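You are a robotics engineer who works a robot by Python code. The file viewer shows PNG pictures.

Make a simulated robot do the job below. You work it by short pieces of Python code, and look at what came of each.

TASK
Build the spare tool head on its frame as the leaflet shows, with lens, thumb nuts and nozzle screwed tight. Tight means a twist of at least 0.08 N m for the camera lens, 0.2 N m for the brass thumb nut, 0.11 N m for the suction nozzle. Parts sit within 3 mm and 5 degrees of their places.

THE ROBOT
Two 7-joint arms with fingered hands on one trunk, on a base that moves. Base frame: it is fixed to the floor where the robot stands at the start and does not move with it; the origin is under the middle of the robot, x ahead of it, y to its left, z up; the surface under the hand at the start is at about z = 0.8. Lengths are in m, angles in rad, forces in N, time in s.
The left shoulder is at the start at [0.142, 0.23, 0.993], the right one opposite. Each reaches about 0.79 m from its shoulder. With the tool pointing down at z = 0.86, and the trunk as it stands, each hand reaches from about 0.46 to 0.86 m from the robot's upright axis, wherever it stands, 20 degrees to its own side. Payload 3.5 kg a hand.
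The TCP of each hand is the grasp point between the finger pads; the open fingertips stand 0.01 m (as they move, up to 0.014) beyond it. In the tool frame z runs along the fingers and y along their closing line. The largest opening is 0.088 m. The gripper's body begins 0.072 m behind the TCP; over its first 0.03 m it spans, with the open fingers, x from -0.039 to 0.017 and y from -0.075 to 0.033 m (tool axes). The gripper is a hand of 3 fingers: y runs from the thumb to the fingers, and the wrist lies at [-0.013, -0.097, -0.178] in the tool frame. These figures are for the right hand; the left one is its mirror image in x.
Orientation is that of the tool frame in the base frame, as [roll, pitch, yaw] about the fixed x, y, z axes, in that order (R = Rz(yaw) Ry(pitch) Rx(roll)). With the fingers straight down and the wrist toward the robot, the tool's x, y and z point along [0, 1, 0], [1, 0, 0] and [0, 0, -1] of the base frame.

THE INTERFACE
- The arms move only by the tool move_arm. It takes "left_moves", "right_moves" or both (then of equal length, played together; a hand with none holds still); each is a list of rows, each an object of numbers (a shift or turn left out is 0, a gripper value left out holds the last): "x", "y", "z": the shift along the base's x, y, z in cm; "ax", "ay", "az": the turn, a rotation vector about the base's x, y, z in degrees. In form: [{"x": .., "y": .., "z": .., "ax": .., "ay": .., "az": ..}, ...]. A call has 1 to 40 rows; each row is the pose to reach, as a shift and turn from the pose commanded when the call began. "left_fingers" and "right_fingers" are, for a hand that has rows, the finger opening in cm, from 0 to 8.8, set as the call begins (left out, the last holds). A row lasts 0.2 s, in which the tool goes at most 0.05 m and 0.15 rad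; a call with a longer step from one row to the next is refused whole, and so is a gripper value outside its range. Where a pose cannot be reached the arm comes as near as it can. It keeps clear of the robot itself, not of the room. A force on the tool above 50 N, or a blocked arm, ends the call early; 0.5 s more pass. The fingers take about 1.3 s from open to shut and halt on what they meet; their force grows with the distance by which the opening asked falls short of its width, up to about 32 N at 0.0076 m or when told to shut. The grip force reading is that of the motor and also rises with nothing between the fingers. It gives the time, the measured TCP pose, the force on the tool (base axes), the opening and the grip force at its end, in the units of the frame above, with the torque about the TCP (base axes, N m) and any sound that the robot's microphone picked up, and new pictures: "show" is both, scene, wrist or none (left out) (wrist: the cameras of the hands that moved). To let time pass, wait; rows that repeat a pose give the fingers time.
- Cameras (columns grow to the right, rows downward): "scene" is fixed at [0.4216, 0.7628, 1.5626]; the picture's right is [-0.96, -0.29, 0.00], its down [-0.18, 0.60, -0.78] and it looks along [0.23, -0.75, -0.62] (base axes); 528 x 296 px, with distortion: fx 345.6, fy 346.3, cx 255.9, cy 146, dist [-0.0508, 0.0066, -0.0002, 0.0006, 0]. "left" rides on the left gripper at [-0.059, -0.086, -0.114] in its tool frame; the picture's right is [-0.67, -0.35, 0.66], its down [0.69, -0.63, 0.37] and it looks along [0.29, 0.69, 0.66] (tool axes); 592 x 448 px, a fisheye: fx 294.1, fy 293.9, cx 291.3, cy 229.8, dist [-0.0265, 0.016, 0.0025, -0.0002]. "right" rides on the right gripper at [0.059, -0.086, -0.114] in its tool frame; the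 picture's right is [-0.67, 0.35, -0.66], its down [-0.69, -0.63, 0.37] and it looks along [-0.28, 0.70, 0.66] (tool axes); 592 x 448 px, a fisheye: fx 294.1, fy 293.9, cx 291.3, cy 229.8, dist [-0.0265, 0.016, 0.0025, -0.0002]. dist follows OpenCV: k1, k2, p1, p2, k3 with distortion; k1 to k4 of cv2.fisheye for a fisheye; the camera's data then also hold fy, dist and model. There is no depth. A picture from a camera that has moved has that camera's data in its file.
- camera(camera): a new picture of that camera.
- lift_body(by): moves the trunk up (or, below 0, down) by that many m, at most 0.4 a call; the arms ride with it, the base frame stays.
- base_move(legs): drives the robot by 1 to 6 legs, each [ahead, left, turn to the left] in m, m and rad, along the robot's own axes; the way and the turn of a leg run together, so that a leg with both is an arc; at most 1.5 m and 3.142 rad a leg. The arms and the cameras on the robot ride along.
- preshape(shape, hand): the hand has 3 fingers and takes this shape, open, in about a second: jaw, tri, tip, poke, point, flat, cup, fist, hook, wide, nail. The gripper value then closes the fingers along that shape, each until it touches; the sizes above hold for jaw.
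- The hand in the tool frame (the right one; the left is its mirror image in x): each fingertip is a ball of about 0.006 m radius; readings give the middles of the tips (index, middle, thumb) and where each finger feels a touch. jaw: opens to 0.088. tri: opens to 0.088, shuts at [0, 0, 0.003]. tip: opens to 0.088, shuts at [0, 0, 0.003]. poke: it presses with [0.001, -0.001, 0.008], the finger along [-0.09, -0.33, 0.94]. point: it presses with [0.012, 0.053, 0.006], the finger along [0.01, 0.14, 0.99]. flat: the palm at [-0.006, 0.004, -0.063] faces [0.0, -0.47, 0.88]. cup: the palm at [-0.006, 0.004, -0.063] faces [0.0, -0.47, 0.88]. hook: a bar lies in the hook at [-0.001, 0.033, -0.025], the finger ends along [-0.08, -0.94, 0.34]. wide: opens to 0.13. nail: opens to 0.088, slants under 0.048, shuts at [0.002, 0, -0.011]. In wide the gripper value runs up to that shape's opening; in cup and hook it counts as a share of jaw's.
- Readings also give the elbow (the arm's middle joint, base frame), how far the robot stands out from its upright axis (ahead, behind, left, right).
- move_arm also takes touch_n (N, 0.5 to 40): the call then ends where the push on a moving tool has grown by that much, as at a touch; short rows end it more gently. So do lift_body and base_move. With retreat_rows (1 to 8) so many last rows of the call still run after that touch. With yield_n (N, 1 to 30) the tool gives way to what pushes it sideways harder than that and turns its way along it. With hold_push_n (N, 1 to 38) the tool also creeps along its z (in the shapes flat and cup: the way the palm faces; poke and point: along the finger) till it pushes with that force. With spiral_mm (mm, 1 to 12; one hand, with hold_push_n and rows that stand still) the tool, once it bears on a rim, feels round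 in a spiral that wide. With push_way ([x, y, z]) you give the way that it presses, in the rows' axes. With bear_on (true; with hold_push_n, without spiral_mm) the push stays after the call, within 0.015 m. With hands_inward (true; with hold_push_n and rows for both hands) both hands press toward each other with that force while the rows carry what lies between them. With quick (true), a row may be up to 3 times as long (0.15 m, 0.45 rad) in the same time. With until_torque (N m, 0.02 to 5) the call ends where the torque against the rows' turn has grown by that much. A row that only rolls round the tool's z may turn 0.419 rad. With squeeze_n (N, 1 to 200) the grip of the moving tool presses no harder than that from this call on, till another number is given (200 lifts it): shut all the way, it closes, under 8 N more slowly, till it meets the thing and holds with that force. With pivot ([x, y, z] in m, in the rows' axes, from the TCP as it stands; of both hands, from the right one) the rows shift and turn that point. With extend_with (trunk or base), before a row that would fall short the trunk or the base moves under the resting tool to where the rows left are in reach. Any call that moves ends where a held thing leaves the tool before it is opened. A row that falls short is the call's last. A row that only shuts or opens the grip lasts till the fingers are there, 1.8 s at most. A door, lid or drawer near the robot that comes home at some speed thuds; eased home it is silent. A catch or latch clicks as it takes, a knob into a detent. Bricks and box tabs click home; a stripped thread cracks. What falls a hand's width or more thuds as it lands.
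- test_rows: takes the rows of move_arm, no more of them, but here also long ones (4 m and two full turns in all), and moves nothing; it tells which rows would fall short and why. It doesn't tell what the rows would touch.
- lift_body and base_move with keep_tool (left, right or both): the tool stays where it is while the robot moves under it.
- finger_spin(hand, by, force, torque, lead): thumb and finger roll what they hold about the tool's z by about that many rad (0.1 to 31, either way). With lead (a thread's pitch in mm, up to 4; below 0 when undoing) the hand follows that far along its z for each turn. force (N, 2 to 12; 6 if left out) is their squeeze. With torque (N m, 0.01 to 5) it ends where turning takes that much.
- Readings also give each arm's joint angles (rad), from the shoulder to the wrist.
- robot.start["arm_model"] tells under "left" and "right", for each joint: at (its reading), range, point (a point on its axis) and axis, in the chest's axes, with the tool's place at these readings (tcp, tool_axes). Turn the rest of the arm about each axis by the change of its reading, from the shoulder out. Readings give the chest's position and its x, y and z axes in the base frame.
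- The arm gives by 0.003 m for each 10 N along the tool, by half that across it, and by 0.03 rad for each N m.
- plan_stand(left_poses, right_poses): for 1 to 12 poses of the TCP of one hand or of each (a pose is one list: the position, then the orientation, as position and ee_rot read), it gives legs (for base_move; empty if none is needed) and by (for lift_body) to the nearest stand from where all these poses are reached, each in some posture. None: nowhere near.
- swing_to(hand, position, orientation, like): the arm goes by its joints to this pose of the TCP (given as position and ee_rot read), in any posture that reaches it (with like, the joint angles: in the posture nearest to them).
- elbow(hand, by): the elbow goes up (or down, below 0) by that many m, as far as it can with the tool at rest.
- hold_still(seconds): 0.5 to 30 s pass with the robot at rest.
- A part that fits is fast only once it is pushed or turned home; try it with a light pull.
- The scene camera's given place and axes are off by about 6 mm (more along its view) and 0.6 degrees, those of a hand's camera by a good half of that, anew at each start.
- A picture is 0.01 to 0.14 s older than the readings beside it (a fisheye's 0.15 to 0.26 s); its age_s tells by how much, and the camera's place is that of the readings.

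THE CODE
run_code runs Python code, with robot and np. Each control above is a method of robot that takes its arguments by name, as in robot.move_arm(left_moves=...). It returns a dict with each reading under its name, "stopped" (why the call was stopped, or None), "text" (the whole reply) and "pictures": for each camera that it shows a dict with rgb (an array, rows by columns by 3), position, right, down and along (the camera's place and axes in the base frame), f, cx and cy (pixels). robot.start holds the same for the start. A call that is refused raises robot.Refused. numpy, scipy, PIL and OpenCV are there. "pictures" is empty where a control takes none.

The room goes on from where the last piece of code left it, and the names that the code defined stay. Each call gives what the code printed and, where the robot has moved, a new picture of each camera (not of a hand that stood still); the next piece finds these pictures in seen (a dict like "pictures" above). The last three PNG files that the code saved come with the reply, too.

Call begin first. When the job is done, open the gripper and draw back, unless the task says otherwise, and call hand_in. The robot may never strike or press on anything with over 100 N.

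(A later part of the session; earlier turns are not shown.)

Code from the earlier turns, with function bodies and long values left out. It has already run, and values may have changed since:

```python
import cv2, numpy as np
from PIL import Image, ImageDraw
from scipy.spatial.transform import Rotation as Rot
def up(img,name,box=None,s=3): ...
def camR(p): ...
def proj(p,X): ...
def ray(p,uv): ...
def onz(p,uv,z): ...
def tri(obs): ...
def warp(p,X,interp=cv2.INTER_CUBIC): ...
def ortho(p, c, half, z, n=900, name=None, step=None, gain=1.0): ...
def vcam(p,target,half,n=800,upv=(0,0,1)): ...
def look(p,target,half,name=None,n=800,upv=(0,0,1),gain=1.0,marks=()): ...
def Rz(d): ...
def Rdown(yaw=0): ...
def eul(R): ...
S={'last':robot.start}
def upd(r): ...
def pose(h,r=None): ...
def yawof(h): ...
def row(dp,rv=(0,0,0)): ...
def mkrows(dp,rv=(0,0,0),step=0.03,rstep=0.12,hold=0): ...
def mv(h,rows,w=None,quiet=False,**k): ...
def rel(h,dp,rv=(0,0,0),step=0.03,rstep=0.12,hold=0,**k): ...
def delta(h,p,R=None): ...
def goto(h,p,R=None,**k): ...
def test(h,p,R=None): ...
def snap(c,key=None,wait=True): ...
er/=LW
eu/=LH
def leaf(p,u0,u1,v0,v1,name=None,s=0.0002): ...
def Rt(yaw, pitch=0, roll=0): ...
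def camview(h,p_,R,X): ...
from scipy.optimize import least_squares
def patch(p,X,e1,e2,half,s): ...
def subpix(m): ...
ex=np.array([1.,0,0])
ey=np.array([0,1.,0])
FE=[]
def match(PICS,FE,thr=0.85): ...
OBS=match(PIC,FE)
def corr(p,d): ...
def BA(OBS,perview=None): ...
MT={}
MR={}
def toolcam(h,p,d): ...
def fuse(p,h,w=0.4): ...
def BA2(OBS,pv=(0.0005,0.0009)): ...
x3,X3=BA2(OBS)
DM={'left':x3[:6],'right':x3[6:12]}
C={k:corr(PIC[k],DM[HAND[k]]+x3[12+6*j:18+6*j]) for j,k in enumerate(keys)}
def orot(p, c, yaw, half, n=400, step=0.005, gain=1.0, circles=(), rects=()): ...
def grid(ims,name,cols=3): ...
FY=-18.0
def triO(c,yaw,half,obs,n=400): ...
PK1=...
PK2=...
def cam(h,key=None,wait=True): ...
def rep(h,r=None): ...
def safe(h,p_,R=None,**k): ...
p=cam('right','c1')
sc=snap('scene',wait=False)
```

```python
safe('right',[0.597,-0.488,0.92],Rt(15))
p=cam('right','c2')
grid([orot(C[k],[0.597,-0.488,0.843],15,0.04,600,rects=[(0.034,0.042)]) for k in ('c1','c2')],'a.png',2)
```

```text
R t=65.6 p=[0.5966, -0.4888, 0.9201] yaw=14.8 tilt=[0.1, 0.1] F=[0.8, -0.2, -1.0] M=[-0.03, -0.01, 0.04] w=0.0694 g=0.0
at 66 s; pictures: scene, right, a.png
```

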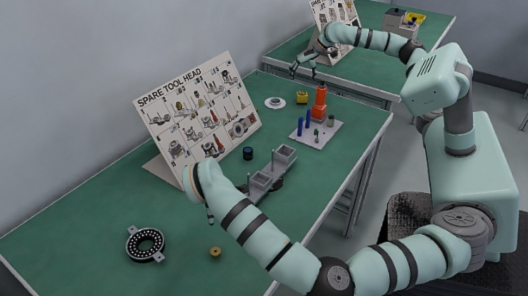

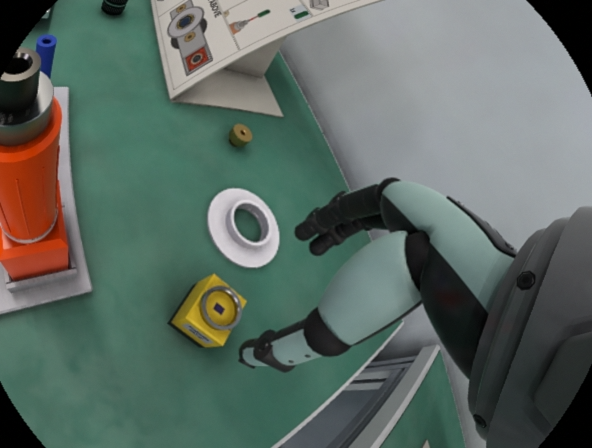

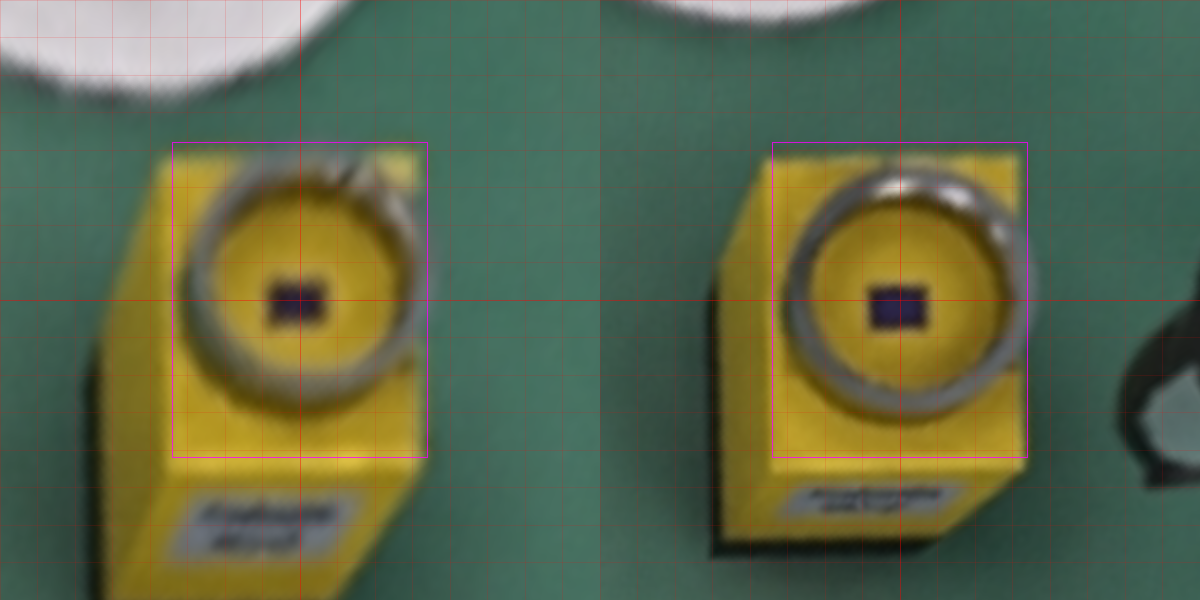

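```python
goto('right',[0.596,-0.488,0.865],Rt(16),step=0.02)
goto('right',[0.596,-0.488,0.830],Rt(16),step=0.006,touch_n=4)
p=cam('right','c3'); print(p['tcp'])
grid([orot(p,[0.596,-0.488,0.843],16,0.05,600,rects=[(0.034,0.042)]),look(p,[0.596,-0.488,0.83],0.06,None,600)['shown']],'a.png',2)
```

```text
R t=67.1 p=[0.5952, -0.487, 0.8642] yaw=16.2 tilt=[0.1, 0.1] F=[-1.0, 0.1, -0.6] M=[-0.03, 0.01, 0.02] w=0.0694 g=0.0 
R t=68.9 p=[0.5967, -0.4884, 0.8306] yaw=16.2 tilt=[-0.1, -0.1] F=[0.8, -0.1, -1.3] M=[0.02, 0.03, 0.0] w=0.0694 g=0.1 
[ 0.59677141 -0.48844877  0.82994834]
at 69 s; pictures: scene, right, a.png
```

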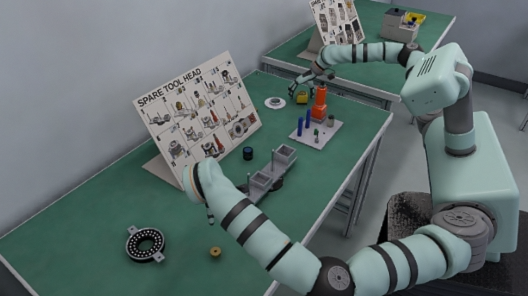

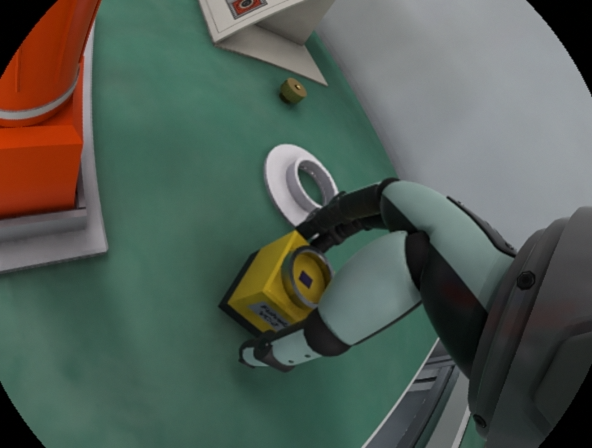

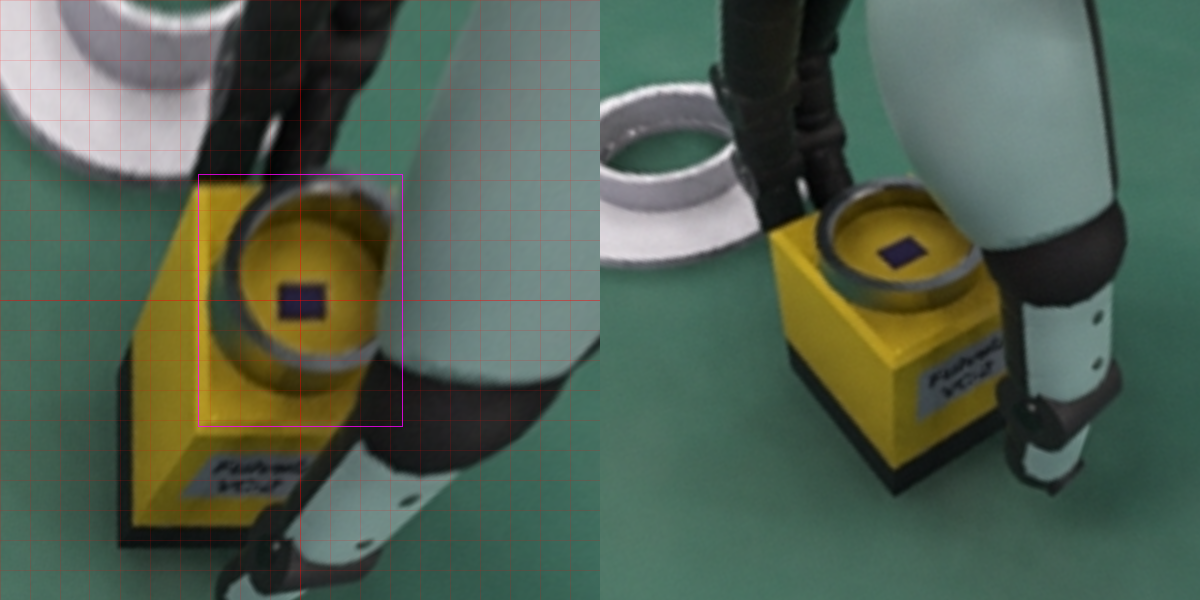

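```python
def grip(h,w=0.0,sq=None,n=3,**k):
    if sq: k['squeeze_n']=sq
    return mv(h,[row((0,0,0))]*n,w=w,**k)
def boxedges(c,yaw,w,d,z0,z1):
    a=np.radians(yaw); f=np.array([np.cos(a),np.sin(a),0]); r=np.array([np.sin(a),-np.cos(a),0])
    cs=[np.array([c[0],c[1],0])+sx*w/2*r+sy*d/2*f for sx,sy in((-1,-1),(1,-1),(1,1),(-1,1))]
    Z=lambda q,z:q+[0,0,z]
    E=[np.array([Z(q,z) for q in cs+cs[:1]]) for z in (z0,z1)]+[np.array([Z(q,z0),Z(q,z1)]) for q in cs]
    return E
def circ(c,r,z=None):
    t=np.linspace(0,2*np.pi,49); z=c[2] if z is None else z
    return np.stack([c[0]+r*np.cos(t),c[1]+r*np.sin(t),0*t+z],1)
def ov(p,target,half,lines=(),n=600,gain=1.0,lines2=()):
    v=look(p,target,half,None,n,gain=gain); I=Image.fromarray(v['shown']); D=ImageDraw.Draw(I,'RGBA')
    for L,col in ((lines,(255,0,255,200)),(lines2,(0,255,255,200))):
        for e in L: D.line([tuple(u) for u in proj(v,e)],fill=col)
    return np.array(I)
r=grip('right',0,15); print(r['right_fingertips'])
p=cam('right','c4')
im1=ov(p,[0.596,-0.488,0.825],0.045,boxedges([0.596,-0.488],16,0.034,0.042,0.800,0.842))
rel('right',[0,0,0.03],step=0.008)
p=cam('right','c5'); t=p['tcp']; print(t)
im2=ov(p,t,0.045,boxedges(t,16,0.034,0.042,t[2]-0.030,t[2]+0.012))
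grid([im1,im2],'a.png',2)
```

```text
R t=71.5 p=[0.5969, -0.4884, 0.8304] yaw=16.2 tilt=[-0.1, -0.1] F=[0.5, 1.0, 0.6] M=[-0.03, -0.01, 0.0] w=0.0354 g=15.2  right_touch: [[0.005, 0.0204, 0.003], [-0.0094, 0.0199, 0.0033], [0.0003, -0.0221, 0.0021]]
[[0.0048, 0.0234, 0.0022], [-0.0089, 0.0236, 0.0024], [-0.0003, -0.026, 0.0024]]
R t=73.2 p=[0.5974, -0.4878, 0.8609] yaw=16.2 tilt=[-0.1, -0.1] F=[0.0, 0.1, 0.1] M=[0.0, -0.01, -0.02] w=0.0352 g=15.0  right_touch: [[0.0054, 0.0204, 0.0029], [-0.0086, 0.02, 0.0037], [0.0001, -0.0219, 0.002]]
[ 0.59677181 -0.48799053  0.86042432]
at 74 s; pictures: scene, right, a.png
```

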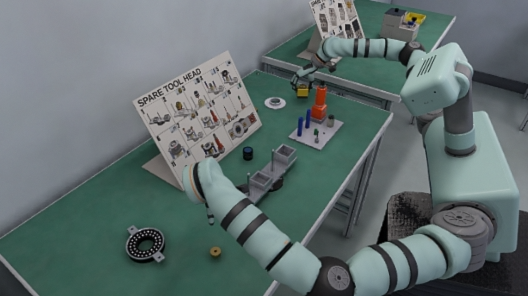

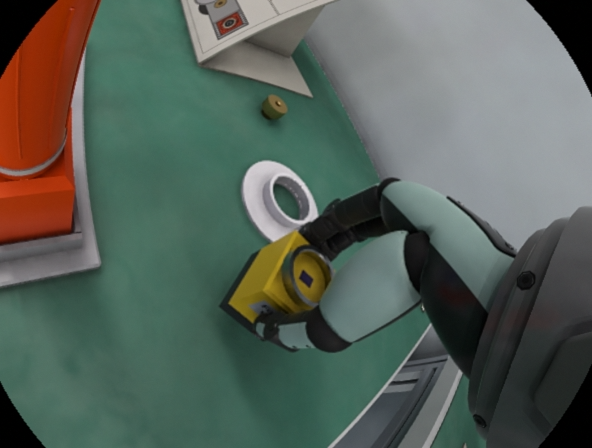

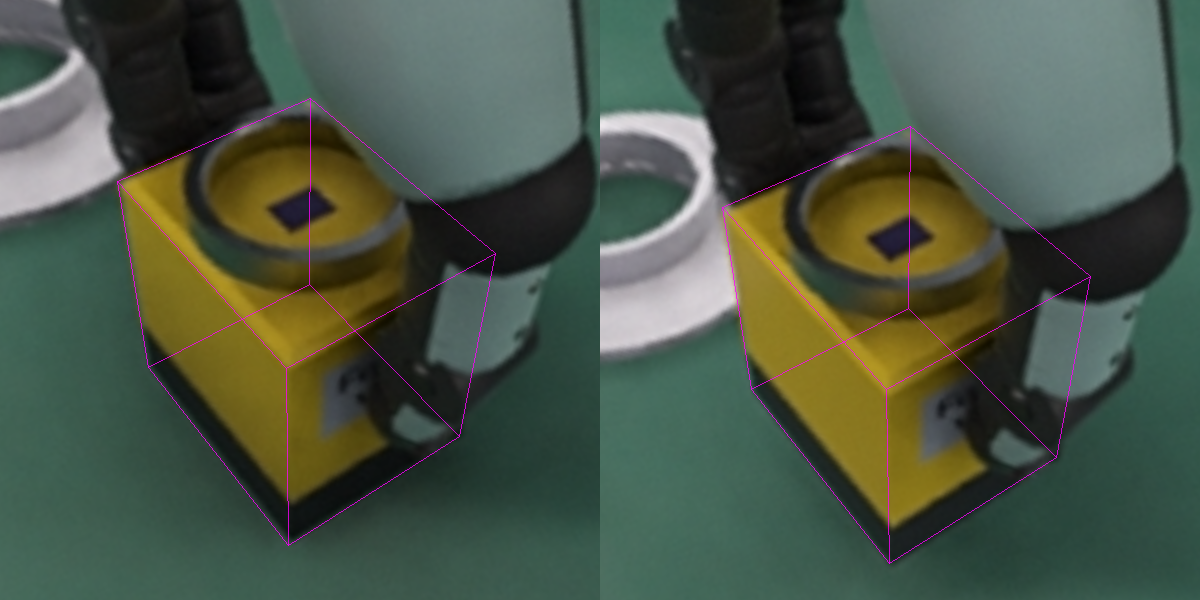

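```python
fu=np.array([np.sin(np.radians(FY)),-np.cos(np.radians(FY)),0]); fv=np.array([np.cos(np.radians(FY)),np.sin(np.radians(FY)),0])
safe('right',[0.597,-0.488,1.03],Rt(16))
safe('right',[0.618,0.043,1.0],Rt(FY),step=0.035)
T=PK1+0.0008*fv
safe('right',[T[0],T[1],0.90],Rt(FY),step=0.02)
goto('right',[T[0],T[1],0.886],Rt(FY),step=0.005)
p=cam('right','c6'); t=p['tcp']; print(t)
q=cam('left','c6l',wait=False)
L=boxedges(t-0.0008*fv,FY,0.034,0.042,t[2]-0.030,t[2]+0.012); L2=boxedges(PK1,FY,0.045,0.053,0.832,0.848)
grid([ov(p,PK1+[0,0,0.015],0.05,L,lines2=L2),ov(q,PK1+[0,0,0.015],0.05,L,lines2=L2)],'a.png',2)
```

```text
R t=75.3 p=[0.5948, -0.4867, 1.03] yaw=16.2 tilt=[-0.1, -0.1] F=[-0.2, -0.1, -1.4] M=[0.0, 0.04, 0.02] w=0.0349 g=15.1  right_touch: [[0.0053, 0.0197, 0.0033], [-0.0098, 0.0201, 0.0031], [-0.0003, -0.0225, 0.0018]]
R t=79.5 p=[0.6176, 0.044, 0.9972] yaw=-18.3 tilt=[-0.0, -0.1] F=[-0.7, -0.4, -0.5] M=[0.03, -0.02, 0.02] w=0.0349 g=15.1  right_touch: [[0.0051, 0.0194, 0.0029], [-0.0093, 0.0203, 0.0033], [0.0003, -0.0217, 0.0017]]
R t=81.0 p=[0.6206, 0.041, 0.9009] yaw=-17.9 tilt=[-0.0, -0.1] F=[0.2, 1.5, -0.6] M=[0.0, -0.01, -0.02] w=0.0349 g=14.5  right_touch: [[0.0049, 0.0204, 0.0031], [-0.0099, 0.0199, 0.0032], [0.0001, -0.0215, 0.002]]
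R t=82.3 p=[0.618, 0.0438, 0.8877] yaw=-17.9 tilt=[-0.0, -0.1] F=[0.2, -0.1, -1.5] M=[-0.01, -0.06, 0.0] w=0.0349 g=14.9  right_touch: [[0.005, 0.0197, 0.0025], [-0.0088, 0.0202, 0.0032], [-0.0004, -0.0218, 0.0017]]
[0.61712889 0.04375771 0.88788937]
at 83 s; pictures: scene, right, a.png
```

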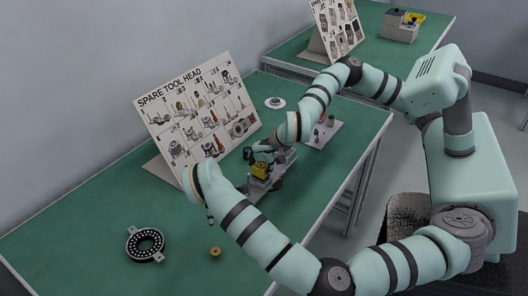

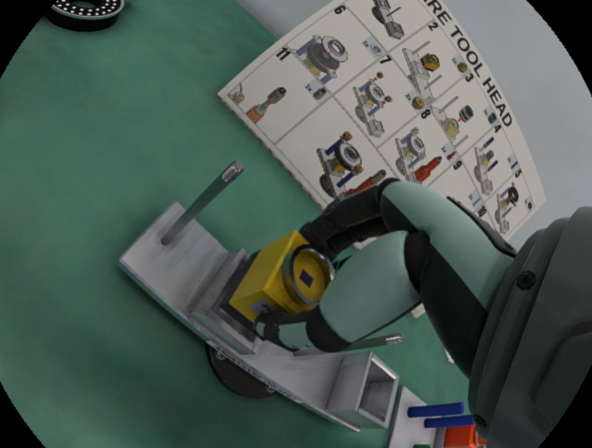

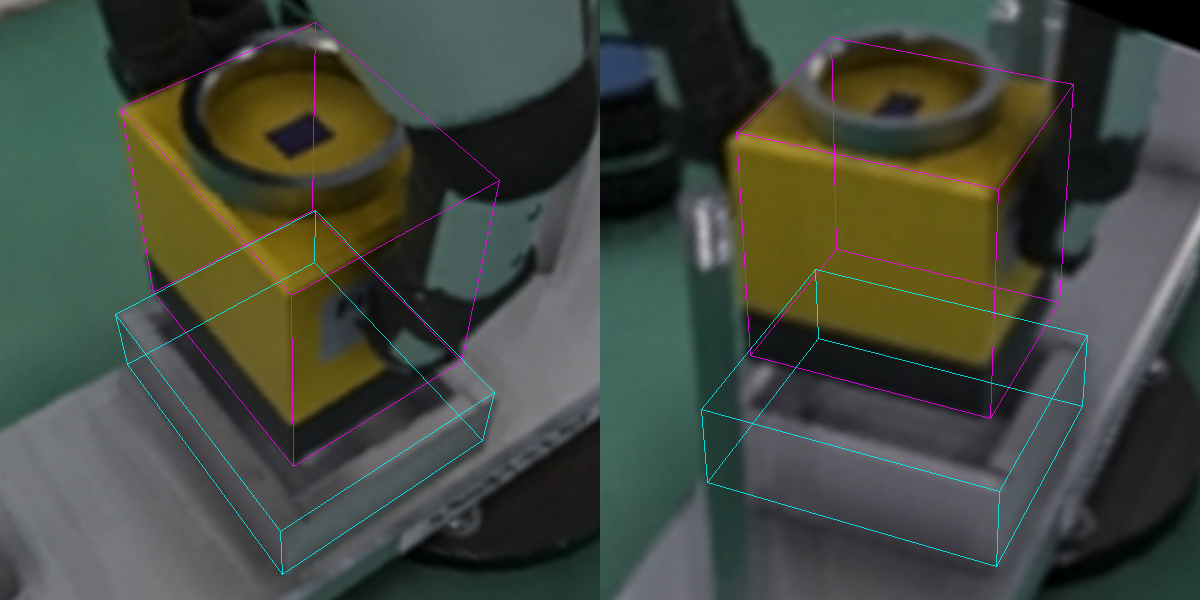

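```python
rel('right',0.0012*fv+0.0003*fu+[0,0,-0.006],step=0.003)
r=rel('right',[0,0,-0.024],step=0.002,touch_n=5)
p=cam('right','c7'); t=p['tcp']; print(t); rep('right')
q=cam('left','c7l',wait=False)
L=boxedges(PK1,FY,0.034,0.042,0.832,0.874)
grid([ov(p,PK1+[0,0,0.015],0.05,L,lines2=L2),ov(q,PK1+[0,0,0.015],0.05,L,lines2=L2)],'a.png',2)
```

```text
R t=83.9 p=[0.6196, 0.0418, 0.8814] yaw=-17.9 tilt=[-0.0, -0.1] F=[0.8, 0.1, -0.9] M=[0.01, 0.03, -0.01] w=0.0349 g=15.0  right_touch: [[0.0048, 0.0195, 0.003], [-0.0082, 0.0203, 0.0024], [-0.0004, -0.022, 0.002]]
R t=86.9 p=[0.6178, 0.0412, 0.8613] yaw=-17.9 tilt=[-0.1, -0.2] F=[0.5, 1.7, 1.1] M=[0.03, 0.0, -0.02] w=0.0347 g=15.4 stopped in row 12 (right hand): the force on the tool changed by as much as was asked; the commanded pose now lies on the row's line, as far along as the tool got right_touch: [[0.0048, 0.02, 0.0027], [-0.009, 0.0197, 0.0034], [-0.0004, -0.0215, 0.0025]] stopped in row 12 (right hand): the force on the tool changed by as much as was asked; the commanded pose now lies on the row's line, as far along as the tool got
[0.6185889  0.04173009 0.86143616]
R t=87.5 p=[0.6178, 0.0412, 0.8612] yaw=-17.9 tilt=[-0.1, -0.2] F=[0.3, 1.7, 0.4] M=[-0.06, -0.04, -0.03] w=0.0347 g=14.8  right_touch: [[0.0051, 0.0203, 0.0032], [-0.0083, 0.0202, 0.0028], [0.0001, -0.0218, 0.0024]]
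at 87 s; pictures: scene, right, a.png
```

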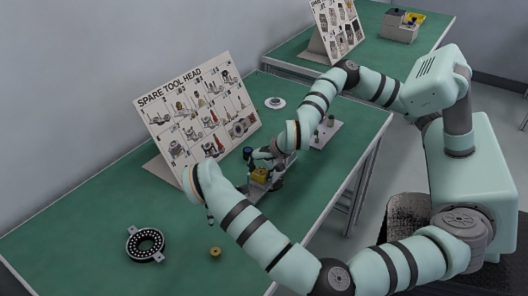

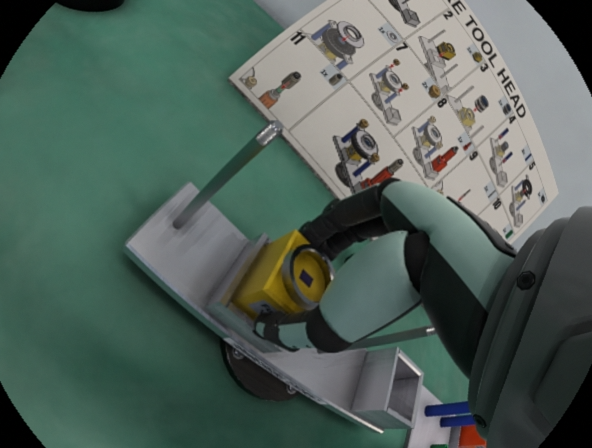

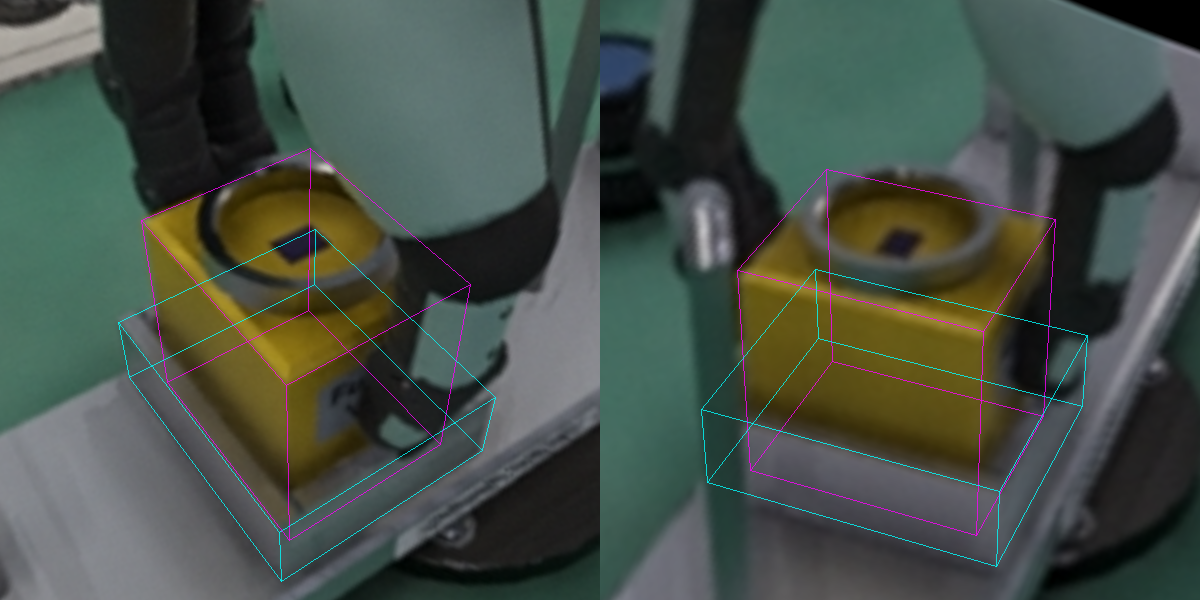

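```python
def rep(h,r=None):
    r=r or S['last']; p,R=pose(h,r)
    tilt=Rot.from_matrix(R@Rdown(np.degrees(np.arctan2(R[1,1],R[0,1]))).T).as_rotvec()
    extra=[l[:400] for l in r['text'].split('\n') if not l.startswith(('left_','right_','t:','trunk travel','robot x','stands out','chest','left joints allow','right joints allow')) and l.strip()]
    extra=[e.replace('the force on the tool changed by as much as was asked; the commanded pose now lies on the row\'s line, as far along as the tool got','TOUCH') for e in extra]
    F=r.get(h+'_mean force',r[h+'_ft_force'])
    print('%s t=%.1f p=%s yaw=%.1f tilt=%s F=%s M=%s w=%.4f g=%.1f'%(h[0].upper(),r['t'],np.round(p,4).tolist(),np.degrees(np.arctan2(R[1,1],R[0,1])),np.round(np.degrees(tilt[:2]),1).tolist(),F,r[h+'_moment'],r[h+'_gripper_width'],r[h+'_grasp_force']),r.get(h+'_touch',''),*extra)
grip('right',0.06)
rel('right',[0,0,0.03],step=0.01)
p=cam('right','c8')
rel('right',[0,0,0.08],step=0.03)
p=cam('right','c9')
safe('right',[0.700,-0.0855,0.97],Rt(FY))
p=cam('right','c10')
safe('right',[0.700,-0.0855,0.89],Rt(FY))
p=cam('right','c11')
LENS=np.array([0.7001,-0.0855,0.8363])
L=[circ(LENS,0.015,z) for z in (0.836,0.80)]
grid([ov(C[k],LENS-[0,0,0.018],0.03,L,400,gain=2) for k in ('c8','c10','c11','r0','r7','l2')],'a.png')
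grid([orot(C[k],PK1+[0,0,0.026],FY,0.035,600,rects=[(0.034,0.042)]) for k in ('c8','c9')],'b.png',2)
```

```text
R t=89.2 p=[0.6176, 0.0408, 0.8611] yaw=-17.9 tilt=[-0.0, -0.1] F=[0.18, 0.48, 0.2] M=[0.01, -0.01, -0.01] w=0.0598 g=0.1 
R t=90.3 p=[0.6179, 0.0435, 0.8911] yaw=-17.9 tilt=[-0.1, -0.2] F=[-0.2, -0.6, 0.2] M=[-0.01, 0.03, -0.01] w=0.0600 g=0.0 
R t=91.9 p=[0.6183, 0.0417, 0.9709] yaw=-17.9 tilt=[-0.0, -0.1] F=[0.2, 0.6, 0.2] M=[-0.01, -0.03, 0.02] w=0.0600 g=0.1 
R t=94.0 p=[0.7014, -0.0844, 0.971] yaw=-18.2 tilt=[0.0, 0.3] F=[0.1, -0.5, -0.6] M=[0.04, -0.06, 0.02] w=0.0600 g=0.0 
R t=95.5 p=[0.7005, -0.0863, 0.8898] yaw=-18.2 tilt=[-0.0, 0.2] F=[0.2, -0.5, 0.0] M=[-0.04, 0.0, 0.05] w=0.0600 g=0.0
at 96 s; pictures: scene, right, a.png, b.png
```

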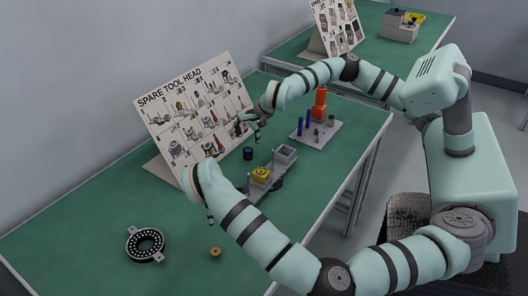

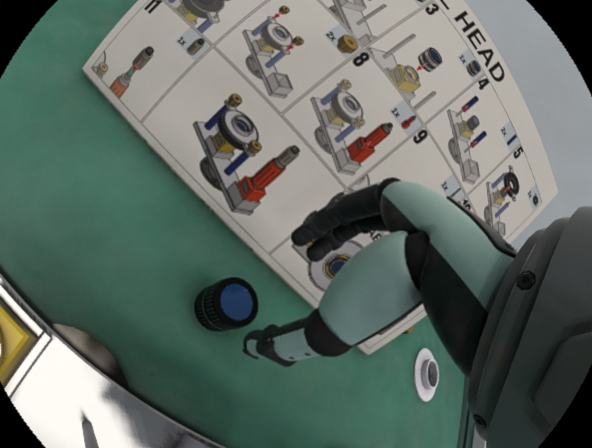

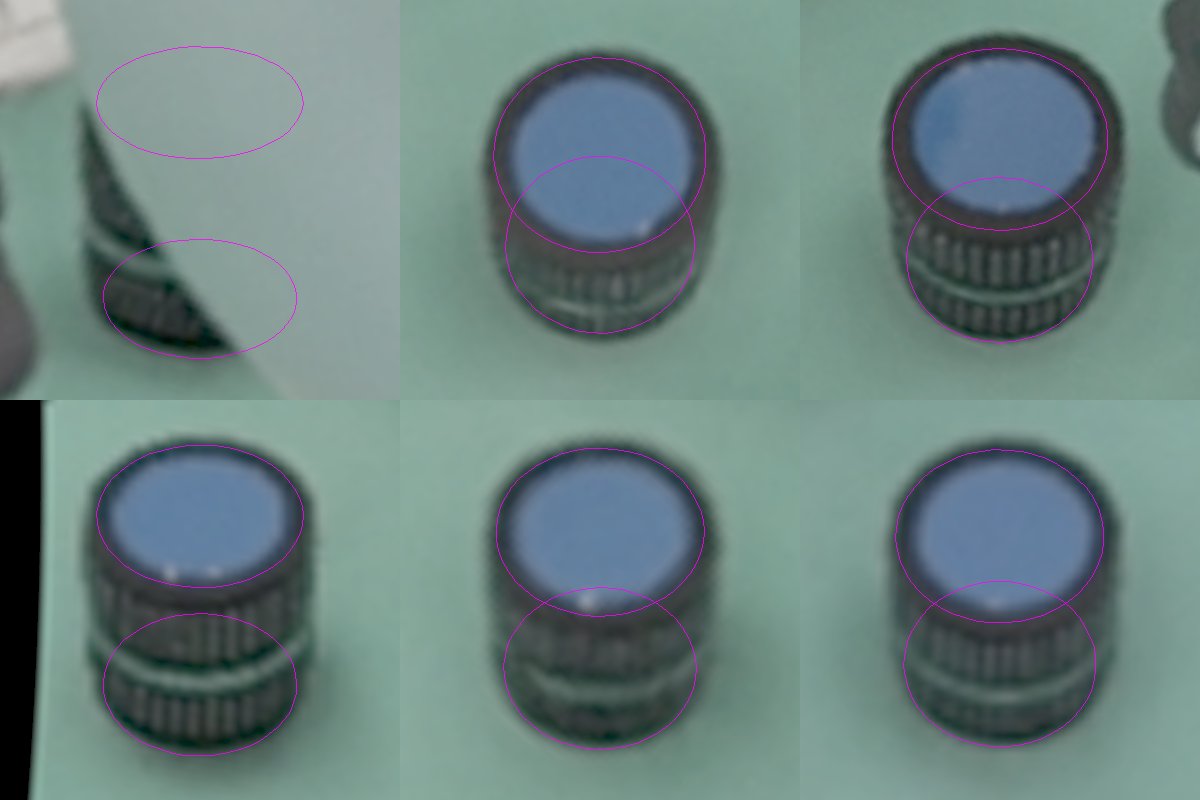

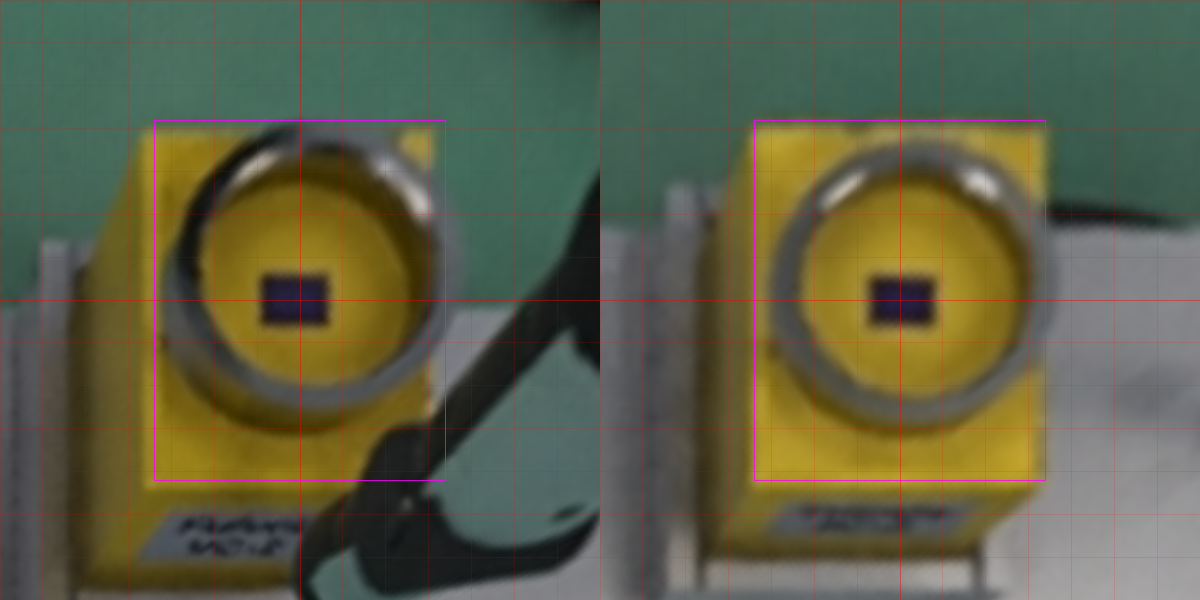

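```python
ims=[]
for sh in ('tri','tip','nail'):
    r=upd(robot.preshape(shape=sh,hand='right'))
    for w in (0.045,0.02,0.005):
        r=mv('right',[row((0,0,0))],w=w,quiet=True,squeeze_n=200); print(sh,w,r['right_gripper_width'],r['right_fingertips'])
        if w==0.02:
            p=cam('right'); ims.append(look(p,p['tcp']+[0,0,0.01],0.05,None,400,gain=1.8)['shown'])
grid(ims,'a.png')
```

```text
tri 0.045 0.0444 [[0.0075, 0.0276, 0.0029], [-0.0068, 0.0278, 0.0035], [-0.0001, -0.0297, 0.0031]]
tri 0.02 0.0211 [[0.0067, 0.0142, 0.003], [-0.0066, 0.0159, 0.0032], [0.0002, -0.0157, 0.0016]]
tri 0.005 0.0061 [[0.007, 0.0081, 0.0027], [-0.0072, 0.0084, 0.0035], [0.0006, -0.0087, 0.0019]]
tip 0.045 0.0434 [[-0.0008, 0.0276, 0.0027], [-0.0068, -0.0026, -0.0389], [0.0008, -0.0284, 0.0022]]
tip 0.02 0.0187 [[0.0005, 0.0139, 0.0027], [-0.0066, -0.003, -0.0399], [0.0004, -0.015, 0.0017]]
tip 0.005 0.0057 [[0.0018, 0.0013, 0.0009], [-0.0071, -0.003, -0.0439], [-0.0012, -0.0043, -0.0002]]
nail 0.045 0.0422 [[0.0008, 0.0275, -0.0094], [-0.0075, -0.0031, -0.0402], [-0.0003, -0.0281, -0.0115]]
nail 0.02 0.0183 [[0.0024, 0.0146, -0.0106], [-0.0081, -0.003, -0.039], [0.0022, -0.0162, -0.0112]]
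nail 0.005 0.0067 [[0.0029, 0.0091, -0.0114], [-0.0067, -0.0025, -0.0398], [0.0025, -0.0106, -0.0111]]
at 113 s; pictures: scene, right, a.png
```

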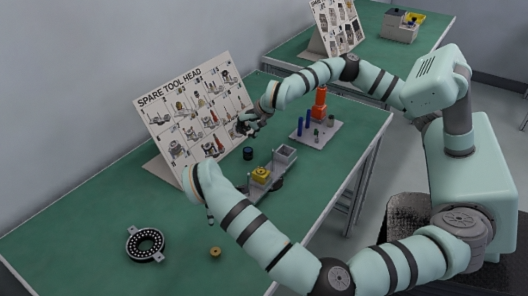

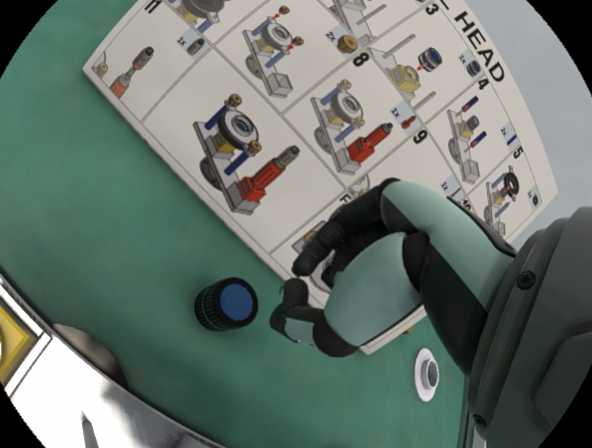

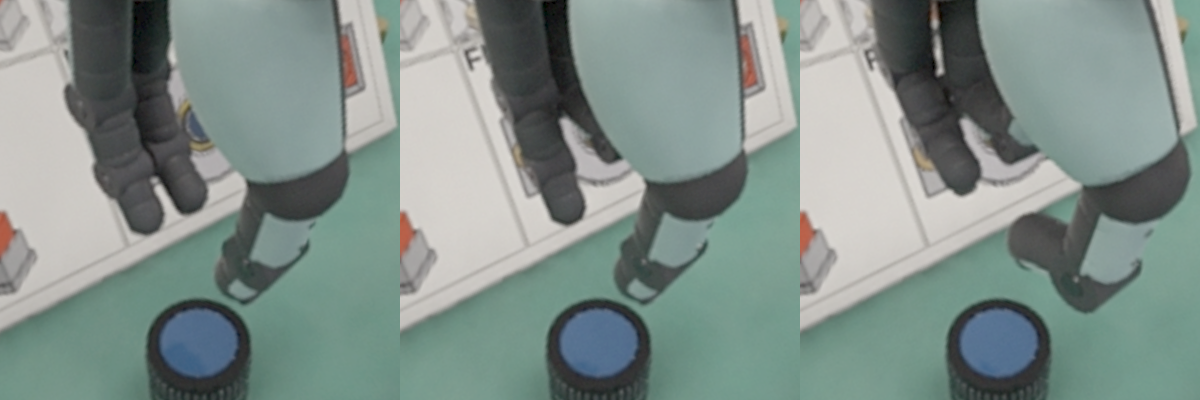

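```python
MAP=[]
def addmap(X,e1,e2,hf,s,ks,name=''):
    c={k:patch(C[k],X,e1,e2,hf,s) for k in ks}
    k=max([k for k in c if c[k][1]],key=lambda k:c[k][2])
    MAP.append(dict(X=np.array(X),e1=e1,e2=e2,hf=hf,s=s,T=cv2.GaussianBlur(c[k][0],(0,0),1.2),name=name))
for f in X3:
    if f<30: addmap(X3[f],er,eu,0.016,0.0005,[o[1] for o in OBS if o[0]==f],'leaf')
for f,nm in ((30,'nutR'),(31,'nutL'),(32,'sp1'),(33,'sp2'),(35,'noz'),(37,'ring'),(38,'ring'),(40,'green')):
    addmap(X3[f],ex,ey,FE[f][3],0.00025,[o[1] for o in OBS if o[0]==f],nm)
def loc(p,verbose=True,sr=0.005):
    Xs=[];uv=[]
    for m in MAP:
        b,ok,ar=patch(p,m['X'],m['e1'],m['e2'],m['hf']+sr,m['s'])
        if not ok or (m['X']-p['position'])@p['along']<0.03: continue
        r=subpix(cv2.matchTemplate(cv2.GaussianBlur(b,(0,0),0.8),m['T'],cv2.TM_CCOEFF_NORMED))
        if r and r[2]>0.88:
            n=round(sr/m['s']); Xs.append(m['X']); uv.append(proj(p,m['X']+(r[0]-n)*m['s']*m['e1']+(r[1]-n)*m['s']*m['e2']))
    if len(Xs)<1:
        if verbose: print('loc: none')
        return p
    Xs=np.array(Xs);uv=np.array(uv)
    def res(d): return np.r_[((proj(corr(p,d),Xs)-uv)/0.12).ravel(),d[:3]/0.0007,d[3:]/0.001]
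    s=least_squares(res,np.zeros(6),loss='soft_l1',x_scale=1e-3)
    q=corr(p,s.x); Rc=camR(p); Rq=camR(q); dR=Rq.T@Rc
    q['tcp']=q['position']+dR@(p['tcp']-p['position']); q['R']=dR@p['R']
    cov=np.linalg.inv(s.jac.T@s.jac)
    if verbose: print('loc n=%d rms=%.2f shift=%s sd=%.2f tcp=%s'%(len(Xs),0.12*np.sqrt(np.mean(s.fun[:-6]**2)),np.round((q['tcp']-p['tcp'])*1000,1),1000*np.sqrt(np.trace(cov[:3,:3])/3),np.round(q['tcp'],4)))
    return q
def see(h,key=None,wait=True,verbose=True):
    q=loc(cam(h,None,wait),verbose)
    if key: C[key]=q
    return q
for k in ('c6','c7','c8','c9','c10','c11','c6l'): C[k]=loc(C[k])
upd(robot.preshape(shape='tri',hand='right'))
grip('right',0.052,n=1)
p=see('right')
for d in ([0.001,0,0],[0,0.001,0],[0,0,-0.01],[-0.001,-0.001,0],[0,0,-0.01]):
    rel('right',d,step=0.005,quiet=True); q=see('right'); print('   asked',np.array(d)*1000,'got',np.round((q['tcp']-p['tcp'])*1000,2),'reading',S['last']['right_position']); p=q
```

```text
loc n=19 rms=0.07 shift=[ 0.6 -0.4  0.5] sd=0.27 tcp=[0.6177 0.0434 0.8884]
loc n=19 rms=0.09 shift=[-0.6  0.2  0.3] sd=0.31 tcp=[0.618  0.042  0.8617]
loc n=19 rms=0.09 shift=[-0.  -1.3  0.7] sd=0.33 tcp=[0.6181 0.0422 0.8917]
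loc n=20 rms=0.11 shift=[ 0.5 -0.8 -0.2] sd=0.20 tcp=[0.6179 0.0419 0.9706]
loc n=16 rms=0.10 shift=[ 0.  -0.5  0.2] sd=0.20 tcp=[ 0.702  -0.0845  0.9713]
loc n=13 rms=0.08 shift=[-0.2  0.2 -0.2] sd=0.17 tcp=[ 0.6993 -0.0862  0.8892]
loc n=24 rms=0.10 shift=[ 0.6 -0.2  0.2] sd=0.20 tcp=[0.7001 0.2507 0.9203]
R t=115.5 p=[0.7, -0.0858, 0.8898] yaw=-18.2 tilt=[0.0, 0.3] F=[0.08, -0.04, -0.05] M=[0.01, 0.02, 0.03] w=0.0513 g=0.1 
loc n=13 rms=0.08 shift=[-0.1  0.2 -0.3] sd=0.17 tcp=[ 0.6993 -0.0862  0.8893]
loc n=14 rms=0.08 shift=[-0.5 -0.3 -0. ] sd=0.17 tcp=[ 0.7009 -0.0863  0.8898]
   asked [1. 0. 0.] got [ 1.61 -0.09  0.45] reading [0.7018, -0.0862, 0.8894]
loc n=14 rms=0.08 shift=[-0.3 -0.   0.1] sd=0.17 tcp=[ 0.7008 -0.0852  0.8897]
   asked [0. 1. 0.] got [-0.12  1.1  -0.12] reading [0.7015, -0.0844, 0.8898]
loc n=13 rms=0.08 shift=[-0.2  0.3  0. ] sd=0.17 tcp=[ 0.7003 -0.0852  0.8792]
   asked [  0.   0. -10.] got [ -0.53  -0.03 -10.49] reading [0.7007, -0.0856, 0.8787]
loc n=13 rms=0.08 shift=[-0.5 -1.7  0.5] sd=0.17 tcp=[ 0.6991 -0.0862  0.8795]
   asked [-1. -1.  0.] got [-1.22 -1.04  0.34] reading [0.6992, -0.0852, 0.8796]
loc n=12 rms=0.09 shift=[-0.1 -0.2  0.2] sd=0.17 tcp=[ 0.6996 -0.0861  0.8694]
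   asked [  0.   0. -10.] got [  0.56   0.11 -10.11] reading [0.6999, -0.0862, 0.8695]
at 122 s; pictures: scene, right
```

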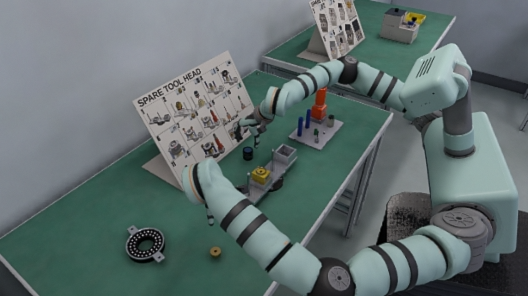

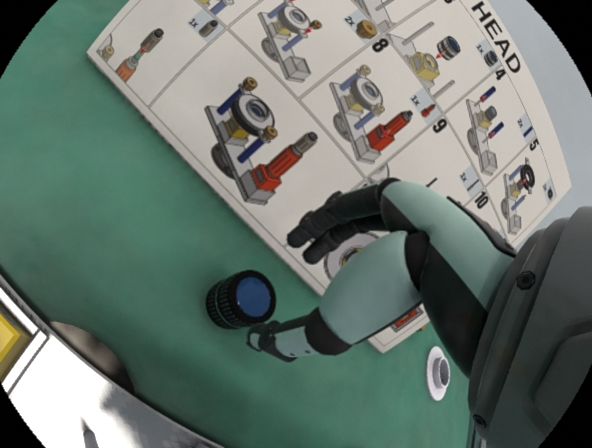

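```python
def to(h,p,target,R=None,**k):
    dp=np.array(target)-p['tcp']; rv=np.zeros(3) if R is None else Rot.from_matrix(R@p['R'].T).as_rotvec()
    return rel(h,dp,rv,**k)
p=q
to('right',p,[0.7001,-0.0856,0.852],Rt(-32),step=0.01)
p=see('right','d0')
im0=ov(p,LENS-[0,0,0.012],0.04,[circ(LENS,0.017,0.836)],gain=2)
to('right',p,[0.7001,-0.0856,0.829],Rt(-32),step=0.004,touch_n=4)
p=see('right','d1')
im1=ov(p,LENS-[0,0,0.012],0.04,[circ(LENS,0.017,0.836)],gain=2)
grid([im0,im1],'a.png',2)
```

```text
R t=122.7 p=[0.6995, -0.0851, 0.8525] yaw=-31.8 tilt=[-0.5, -0.4] F=[0.1, 0.1, 0.3] M=[0.0, -0.04, -0.03] w=0.0521 g=0.0 
loc n=10 rms=0.08 shift=[-0.3  0.2  0.1] sd=0.25 tcp=[ 0.6993 -0.0857  0.8527]
R t=124.7 p=[0.7011, -0.0856, 0.8278] yaw=-31.8 tilt=[0.1, -0.1] F=[0.4, 0.6, 0.2] M=[0.0, 0.01, -0.01] w=0.0521 g=0.1 
loc n=10 rms=0.06 shift=[-0.  -0.2  0.3] sd=0.18 tcp=[ 0.7004 -0.0853  0.8284]
at 125 s; pictures: scene, right, a.png
```

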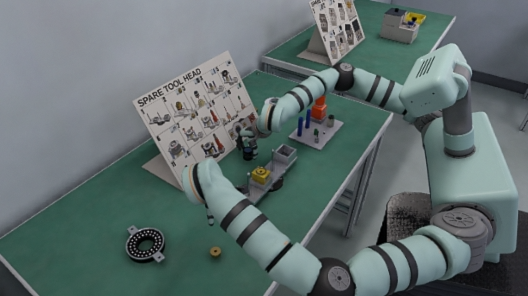

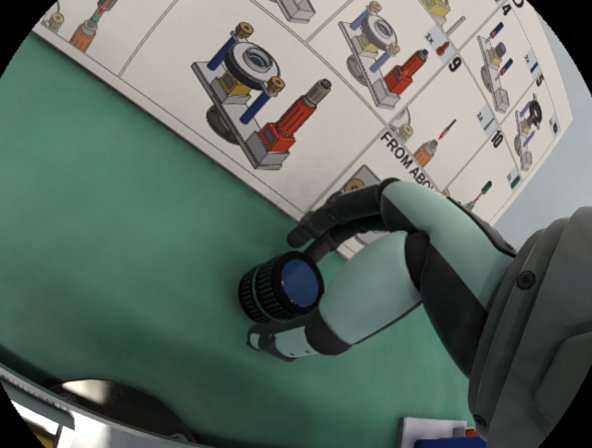

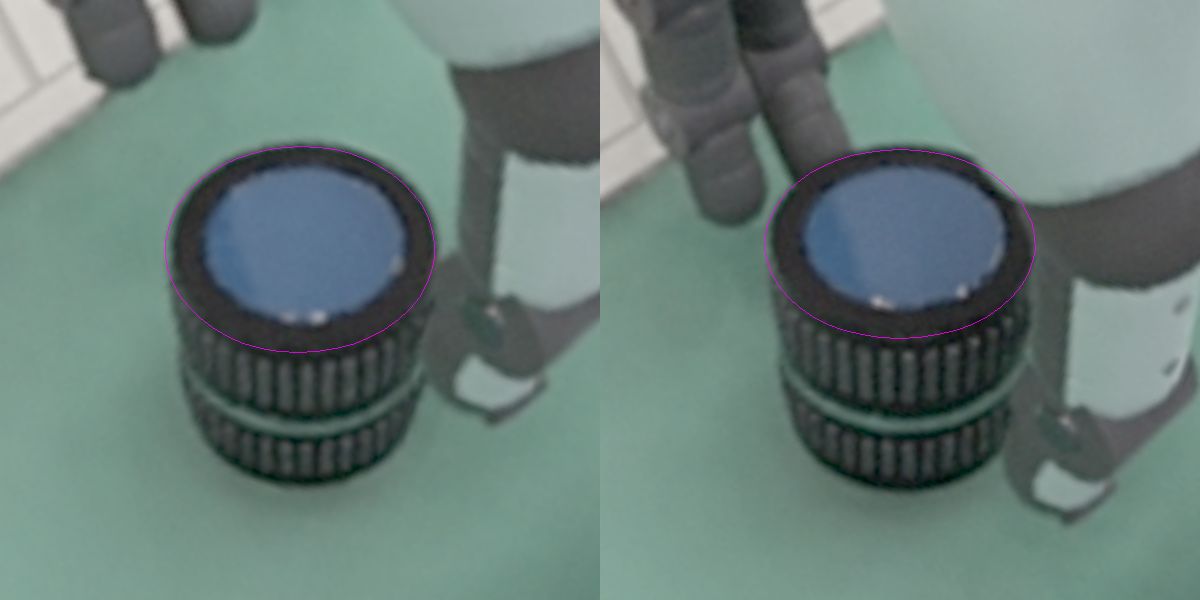

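```python
rel('right',[-0.0002,-0.0007,0],quiet=True)
r=grip('right',0,10); print(r['right_fingertips'])
p=see('right','d2')
rel('right',[0,0,0.03],step=0.008)
safe('right',[0.70,-0.086,0.985],Rt(-25))
safe('right',[0.618,0.043,0.985],Rt(FY))
safe('right',[0.618,0.043,0.93],Rt(FY),step=0.015)
p=see('right','d3')
MC=PK1.copy(); MC[2]=0.879
to('right',p,[MC[0],MC[1],0.917],Rt(FY),step=0.005)
p=see('right','d4'); t=p['tcp']
q=see('left','d4l',wait=False)
L=[circ(t,0.017,t[2]+0.0078),circ(t,0.017,t[2]-0.024),circ(t,0.0125,t[2]-0.029)]; L2=[circ(MC,0.016),circ(MC,0.013)]
grid([ov(x,MC+[0,0,0.018],0.04,L,lines2=L2,gain=1.8) for x in (p,q)],'a.png',2)
```

```text
R t=127.3 p=[0.7008, -0.0858, 0.8269] yaw=-31.8 tilt=[0.1, -0.1] F=[0.05, -0.03, 0.12] M=[0.0, 0.03, 0.02] w=0.0276 g=10.0 [[0.0062, 0.0153, 0.0026], [-0.006, 0.0155, 0.0033], [0.0002, -0.0173, 0.0028]]
[[0.007, 0.0182, 0.0028], [-0.0069, 0.0174, 0.003], [0.0001, -0.0216, 0.0014]]
loc n=10 rms=0.05 shift=[-0.6 -0.5  0.2] sd=0.20 tcp=[ 0.7002 -0.0861  0.8276]
R t=129.1 p=[0.7013, -0.0868, 0.8581] yaw=-31.8 tilt=[0.1, -0.1] F=[0.5, -0.2, -1.2] M=[0.02, 0.0, 0.01] w=0.0264 g=10.3 [[0.0063, 0.015, 0.0028], [-0.006, 0.0157, 0.0031], [-0.0004, -0.0188, 0.0032]]
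R t=130.5 p=[0.6997, -0.0857, 0.9857] yaw=-25.2 tilt=[-0.1, 0.4] F=[-1.0, -0.7, -0.3] M=[-0.02, 0.01, 0.01] w=0.0264 g=9.8 [[0.0061, 0.0156, 0.0029], [-0.0058, 0.0159, 0.0025], [-0.0003, -0.0183, 0.0027]]
R t=132.2 p=[0.6179, 0.0444, 0.9843] yaw=-18.0 tilt=[0.3, 0.1] F=[0.2, -0.5, -1.3] M=[0.02, 0.02, 0.0] w=0.0264 g=10.2 [[0.0053, 0.0143, 0.0025], [-0.0063, 0.0151, 0.003], [0.0006, -0.0176, 0.0039]]
R t=133.6 p=[0.6159, 0.0436, 0.9302] yaw=-18.0 tilt=[0.3, 0.1] F=[-0.3, -0.5, -0.8] M=[0.03, 0.01, 0.0] w=0.0257 g=9.8 [[0.0056, 0.0155, 0.004], [-0.006, 0.0154, 0.0028], [0.0002, -0.0179, 0.003]]
loc n=20 rms=0.09 shift=[ 0.3 -1.3 -0.2] sd=0.35 tcp=[0.6159 0.0427 0.9308]
R t=135.0 p=[0.6184, 0.0431, 0.9156] yaw=-18.2 tilt=[-0.2, -0.4] F=[0.4, 0.2, -0.8] M=[0.03, 0.02, 0.01] w=0.0257 g=10.0 [[0.0065, 0.0149, 0.0035], [-0.0064, 0.0149, 0.0032], [0.0009, -0.0177, 0.0031]]
loc n=19 rms=0.08 shift=[ 0.6 -0.7 -0. ] sd=0.29 tcp=[0.6191 0.043  0.916 ]
loc n=24 rms=0.09 shift=[ 0.2 -0.1 -0. ] sd=0.20 tcp=[0.7    0.2507 0.9205]
at 135 s; pictures: scene, right, a.png
```

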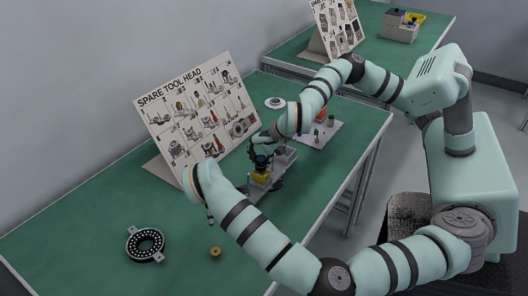

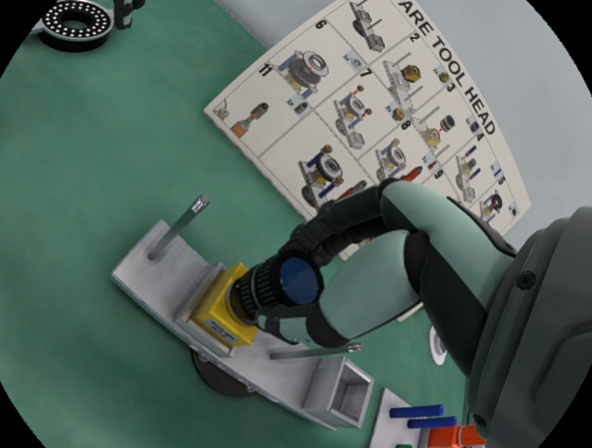

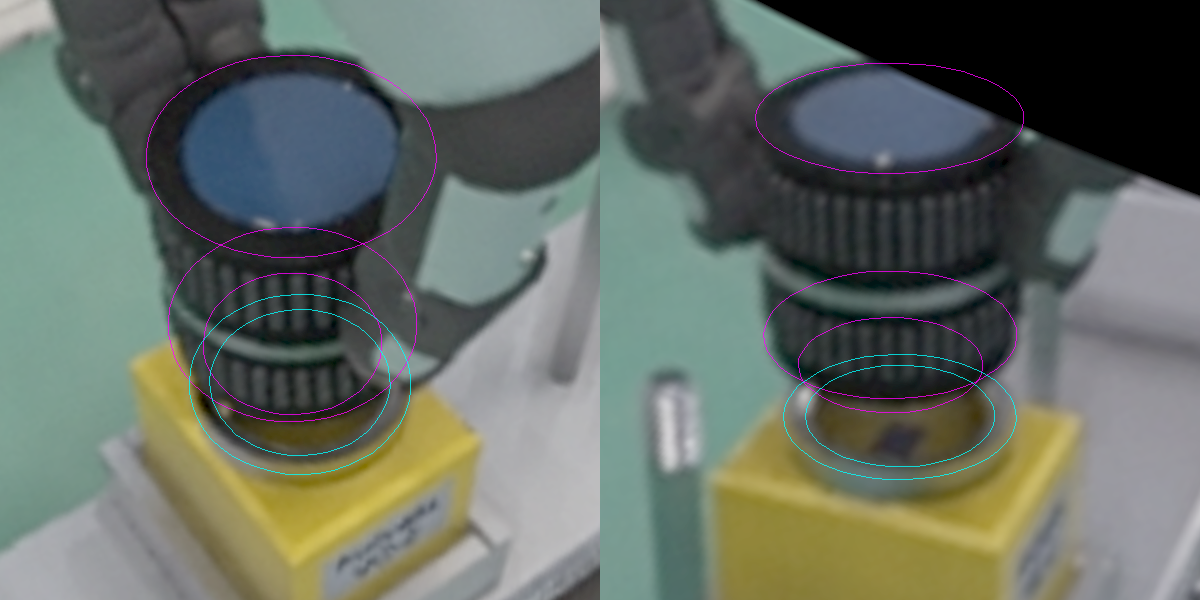

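```python
grid([orot(C[k],MC,FY,0.025,400,circles=[0.016,0.013],gain=1.5) for k in ('c8','c9','d4l')]+[orot(C[k],t+[0,0,0.0082],FY,0.025,400,circles=[0.013],gain=2) for k in ('d4','d4l')],'a.png')
```

```text
at 135 s; pictures: a.png
```

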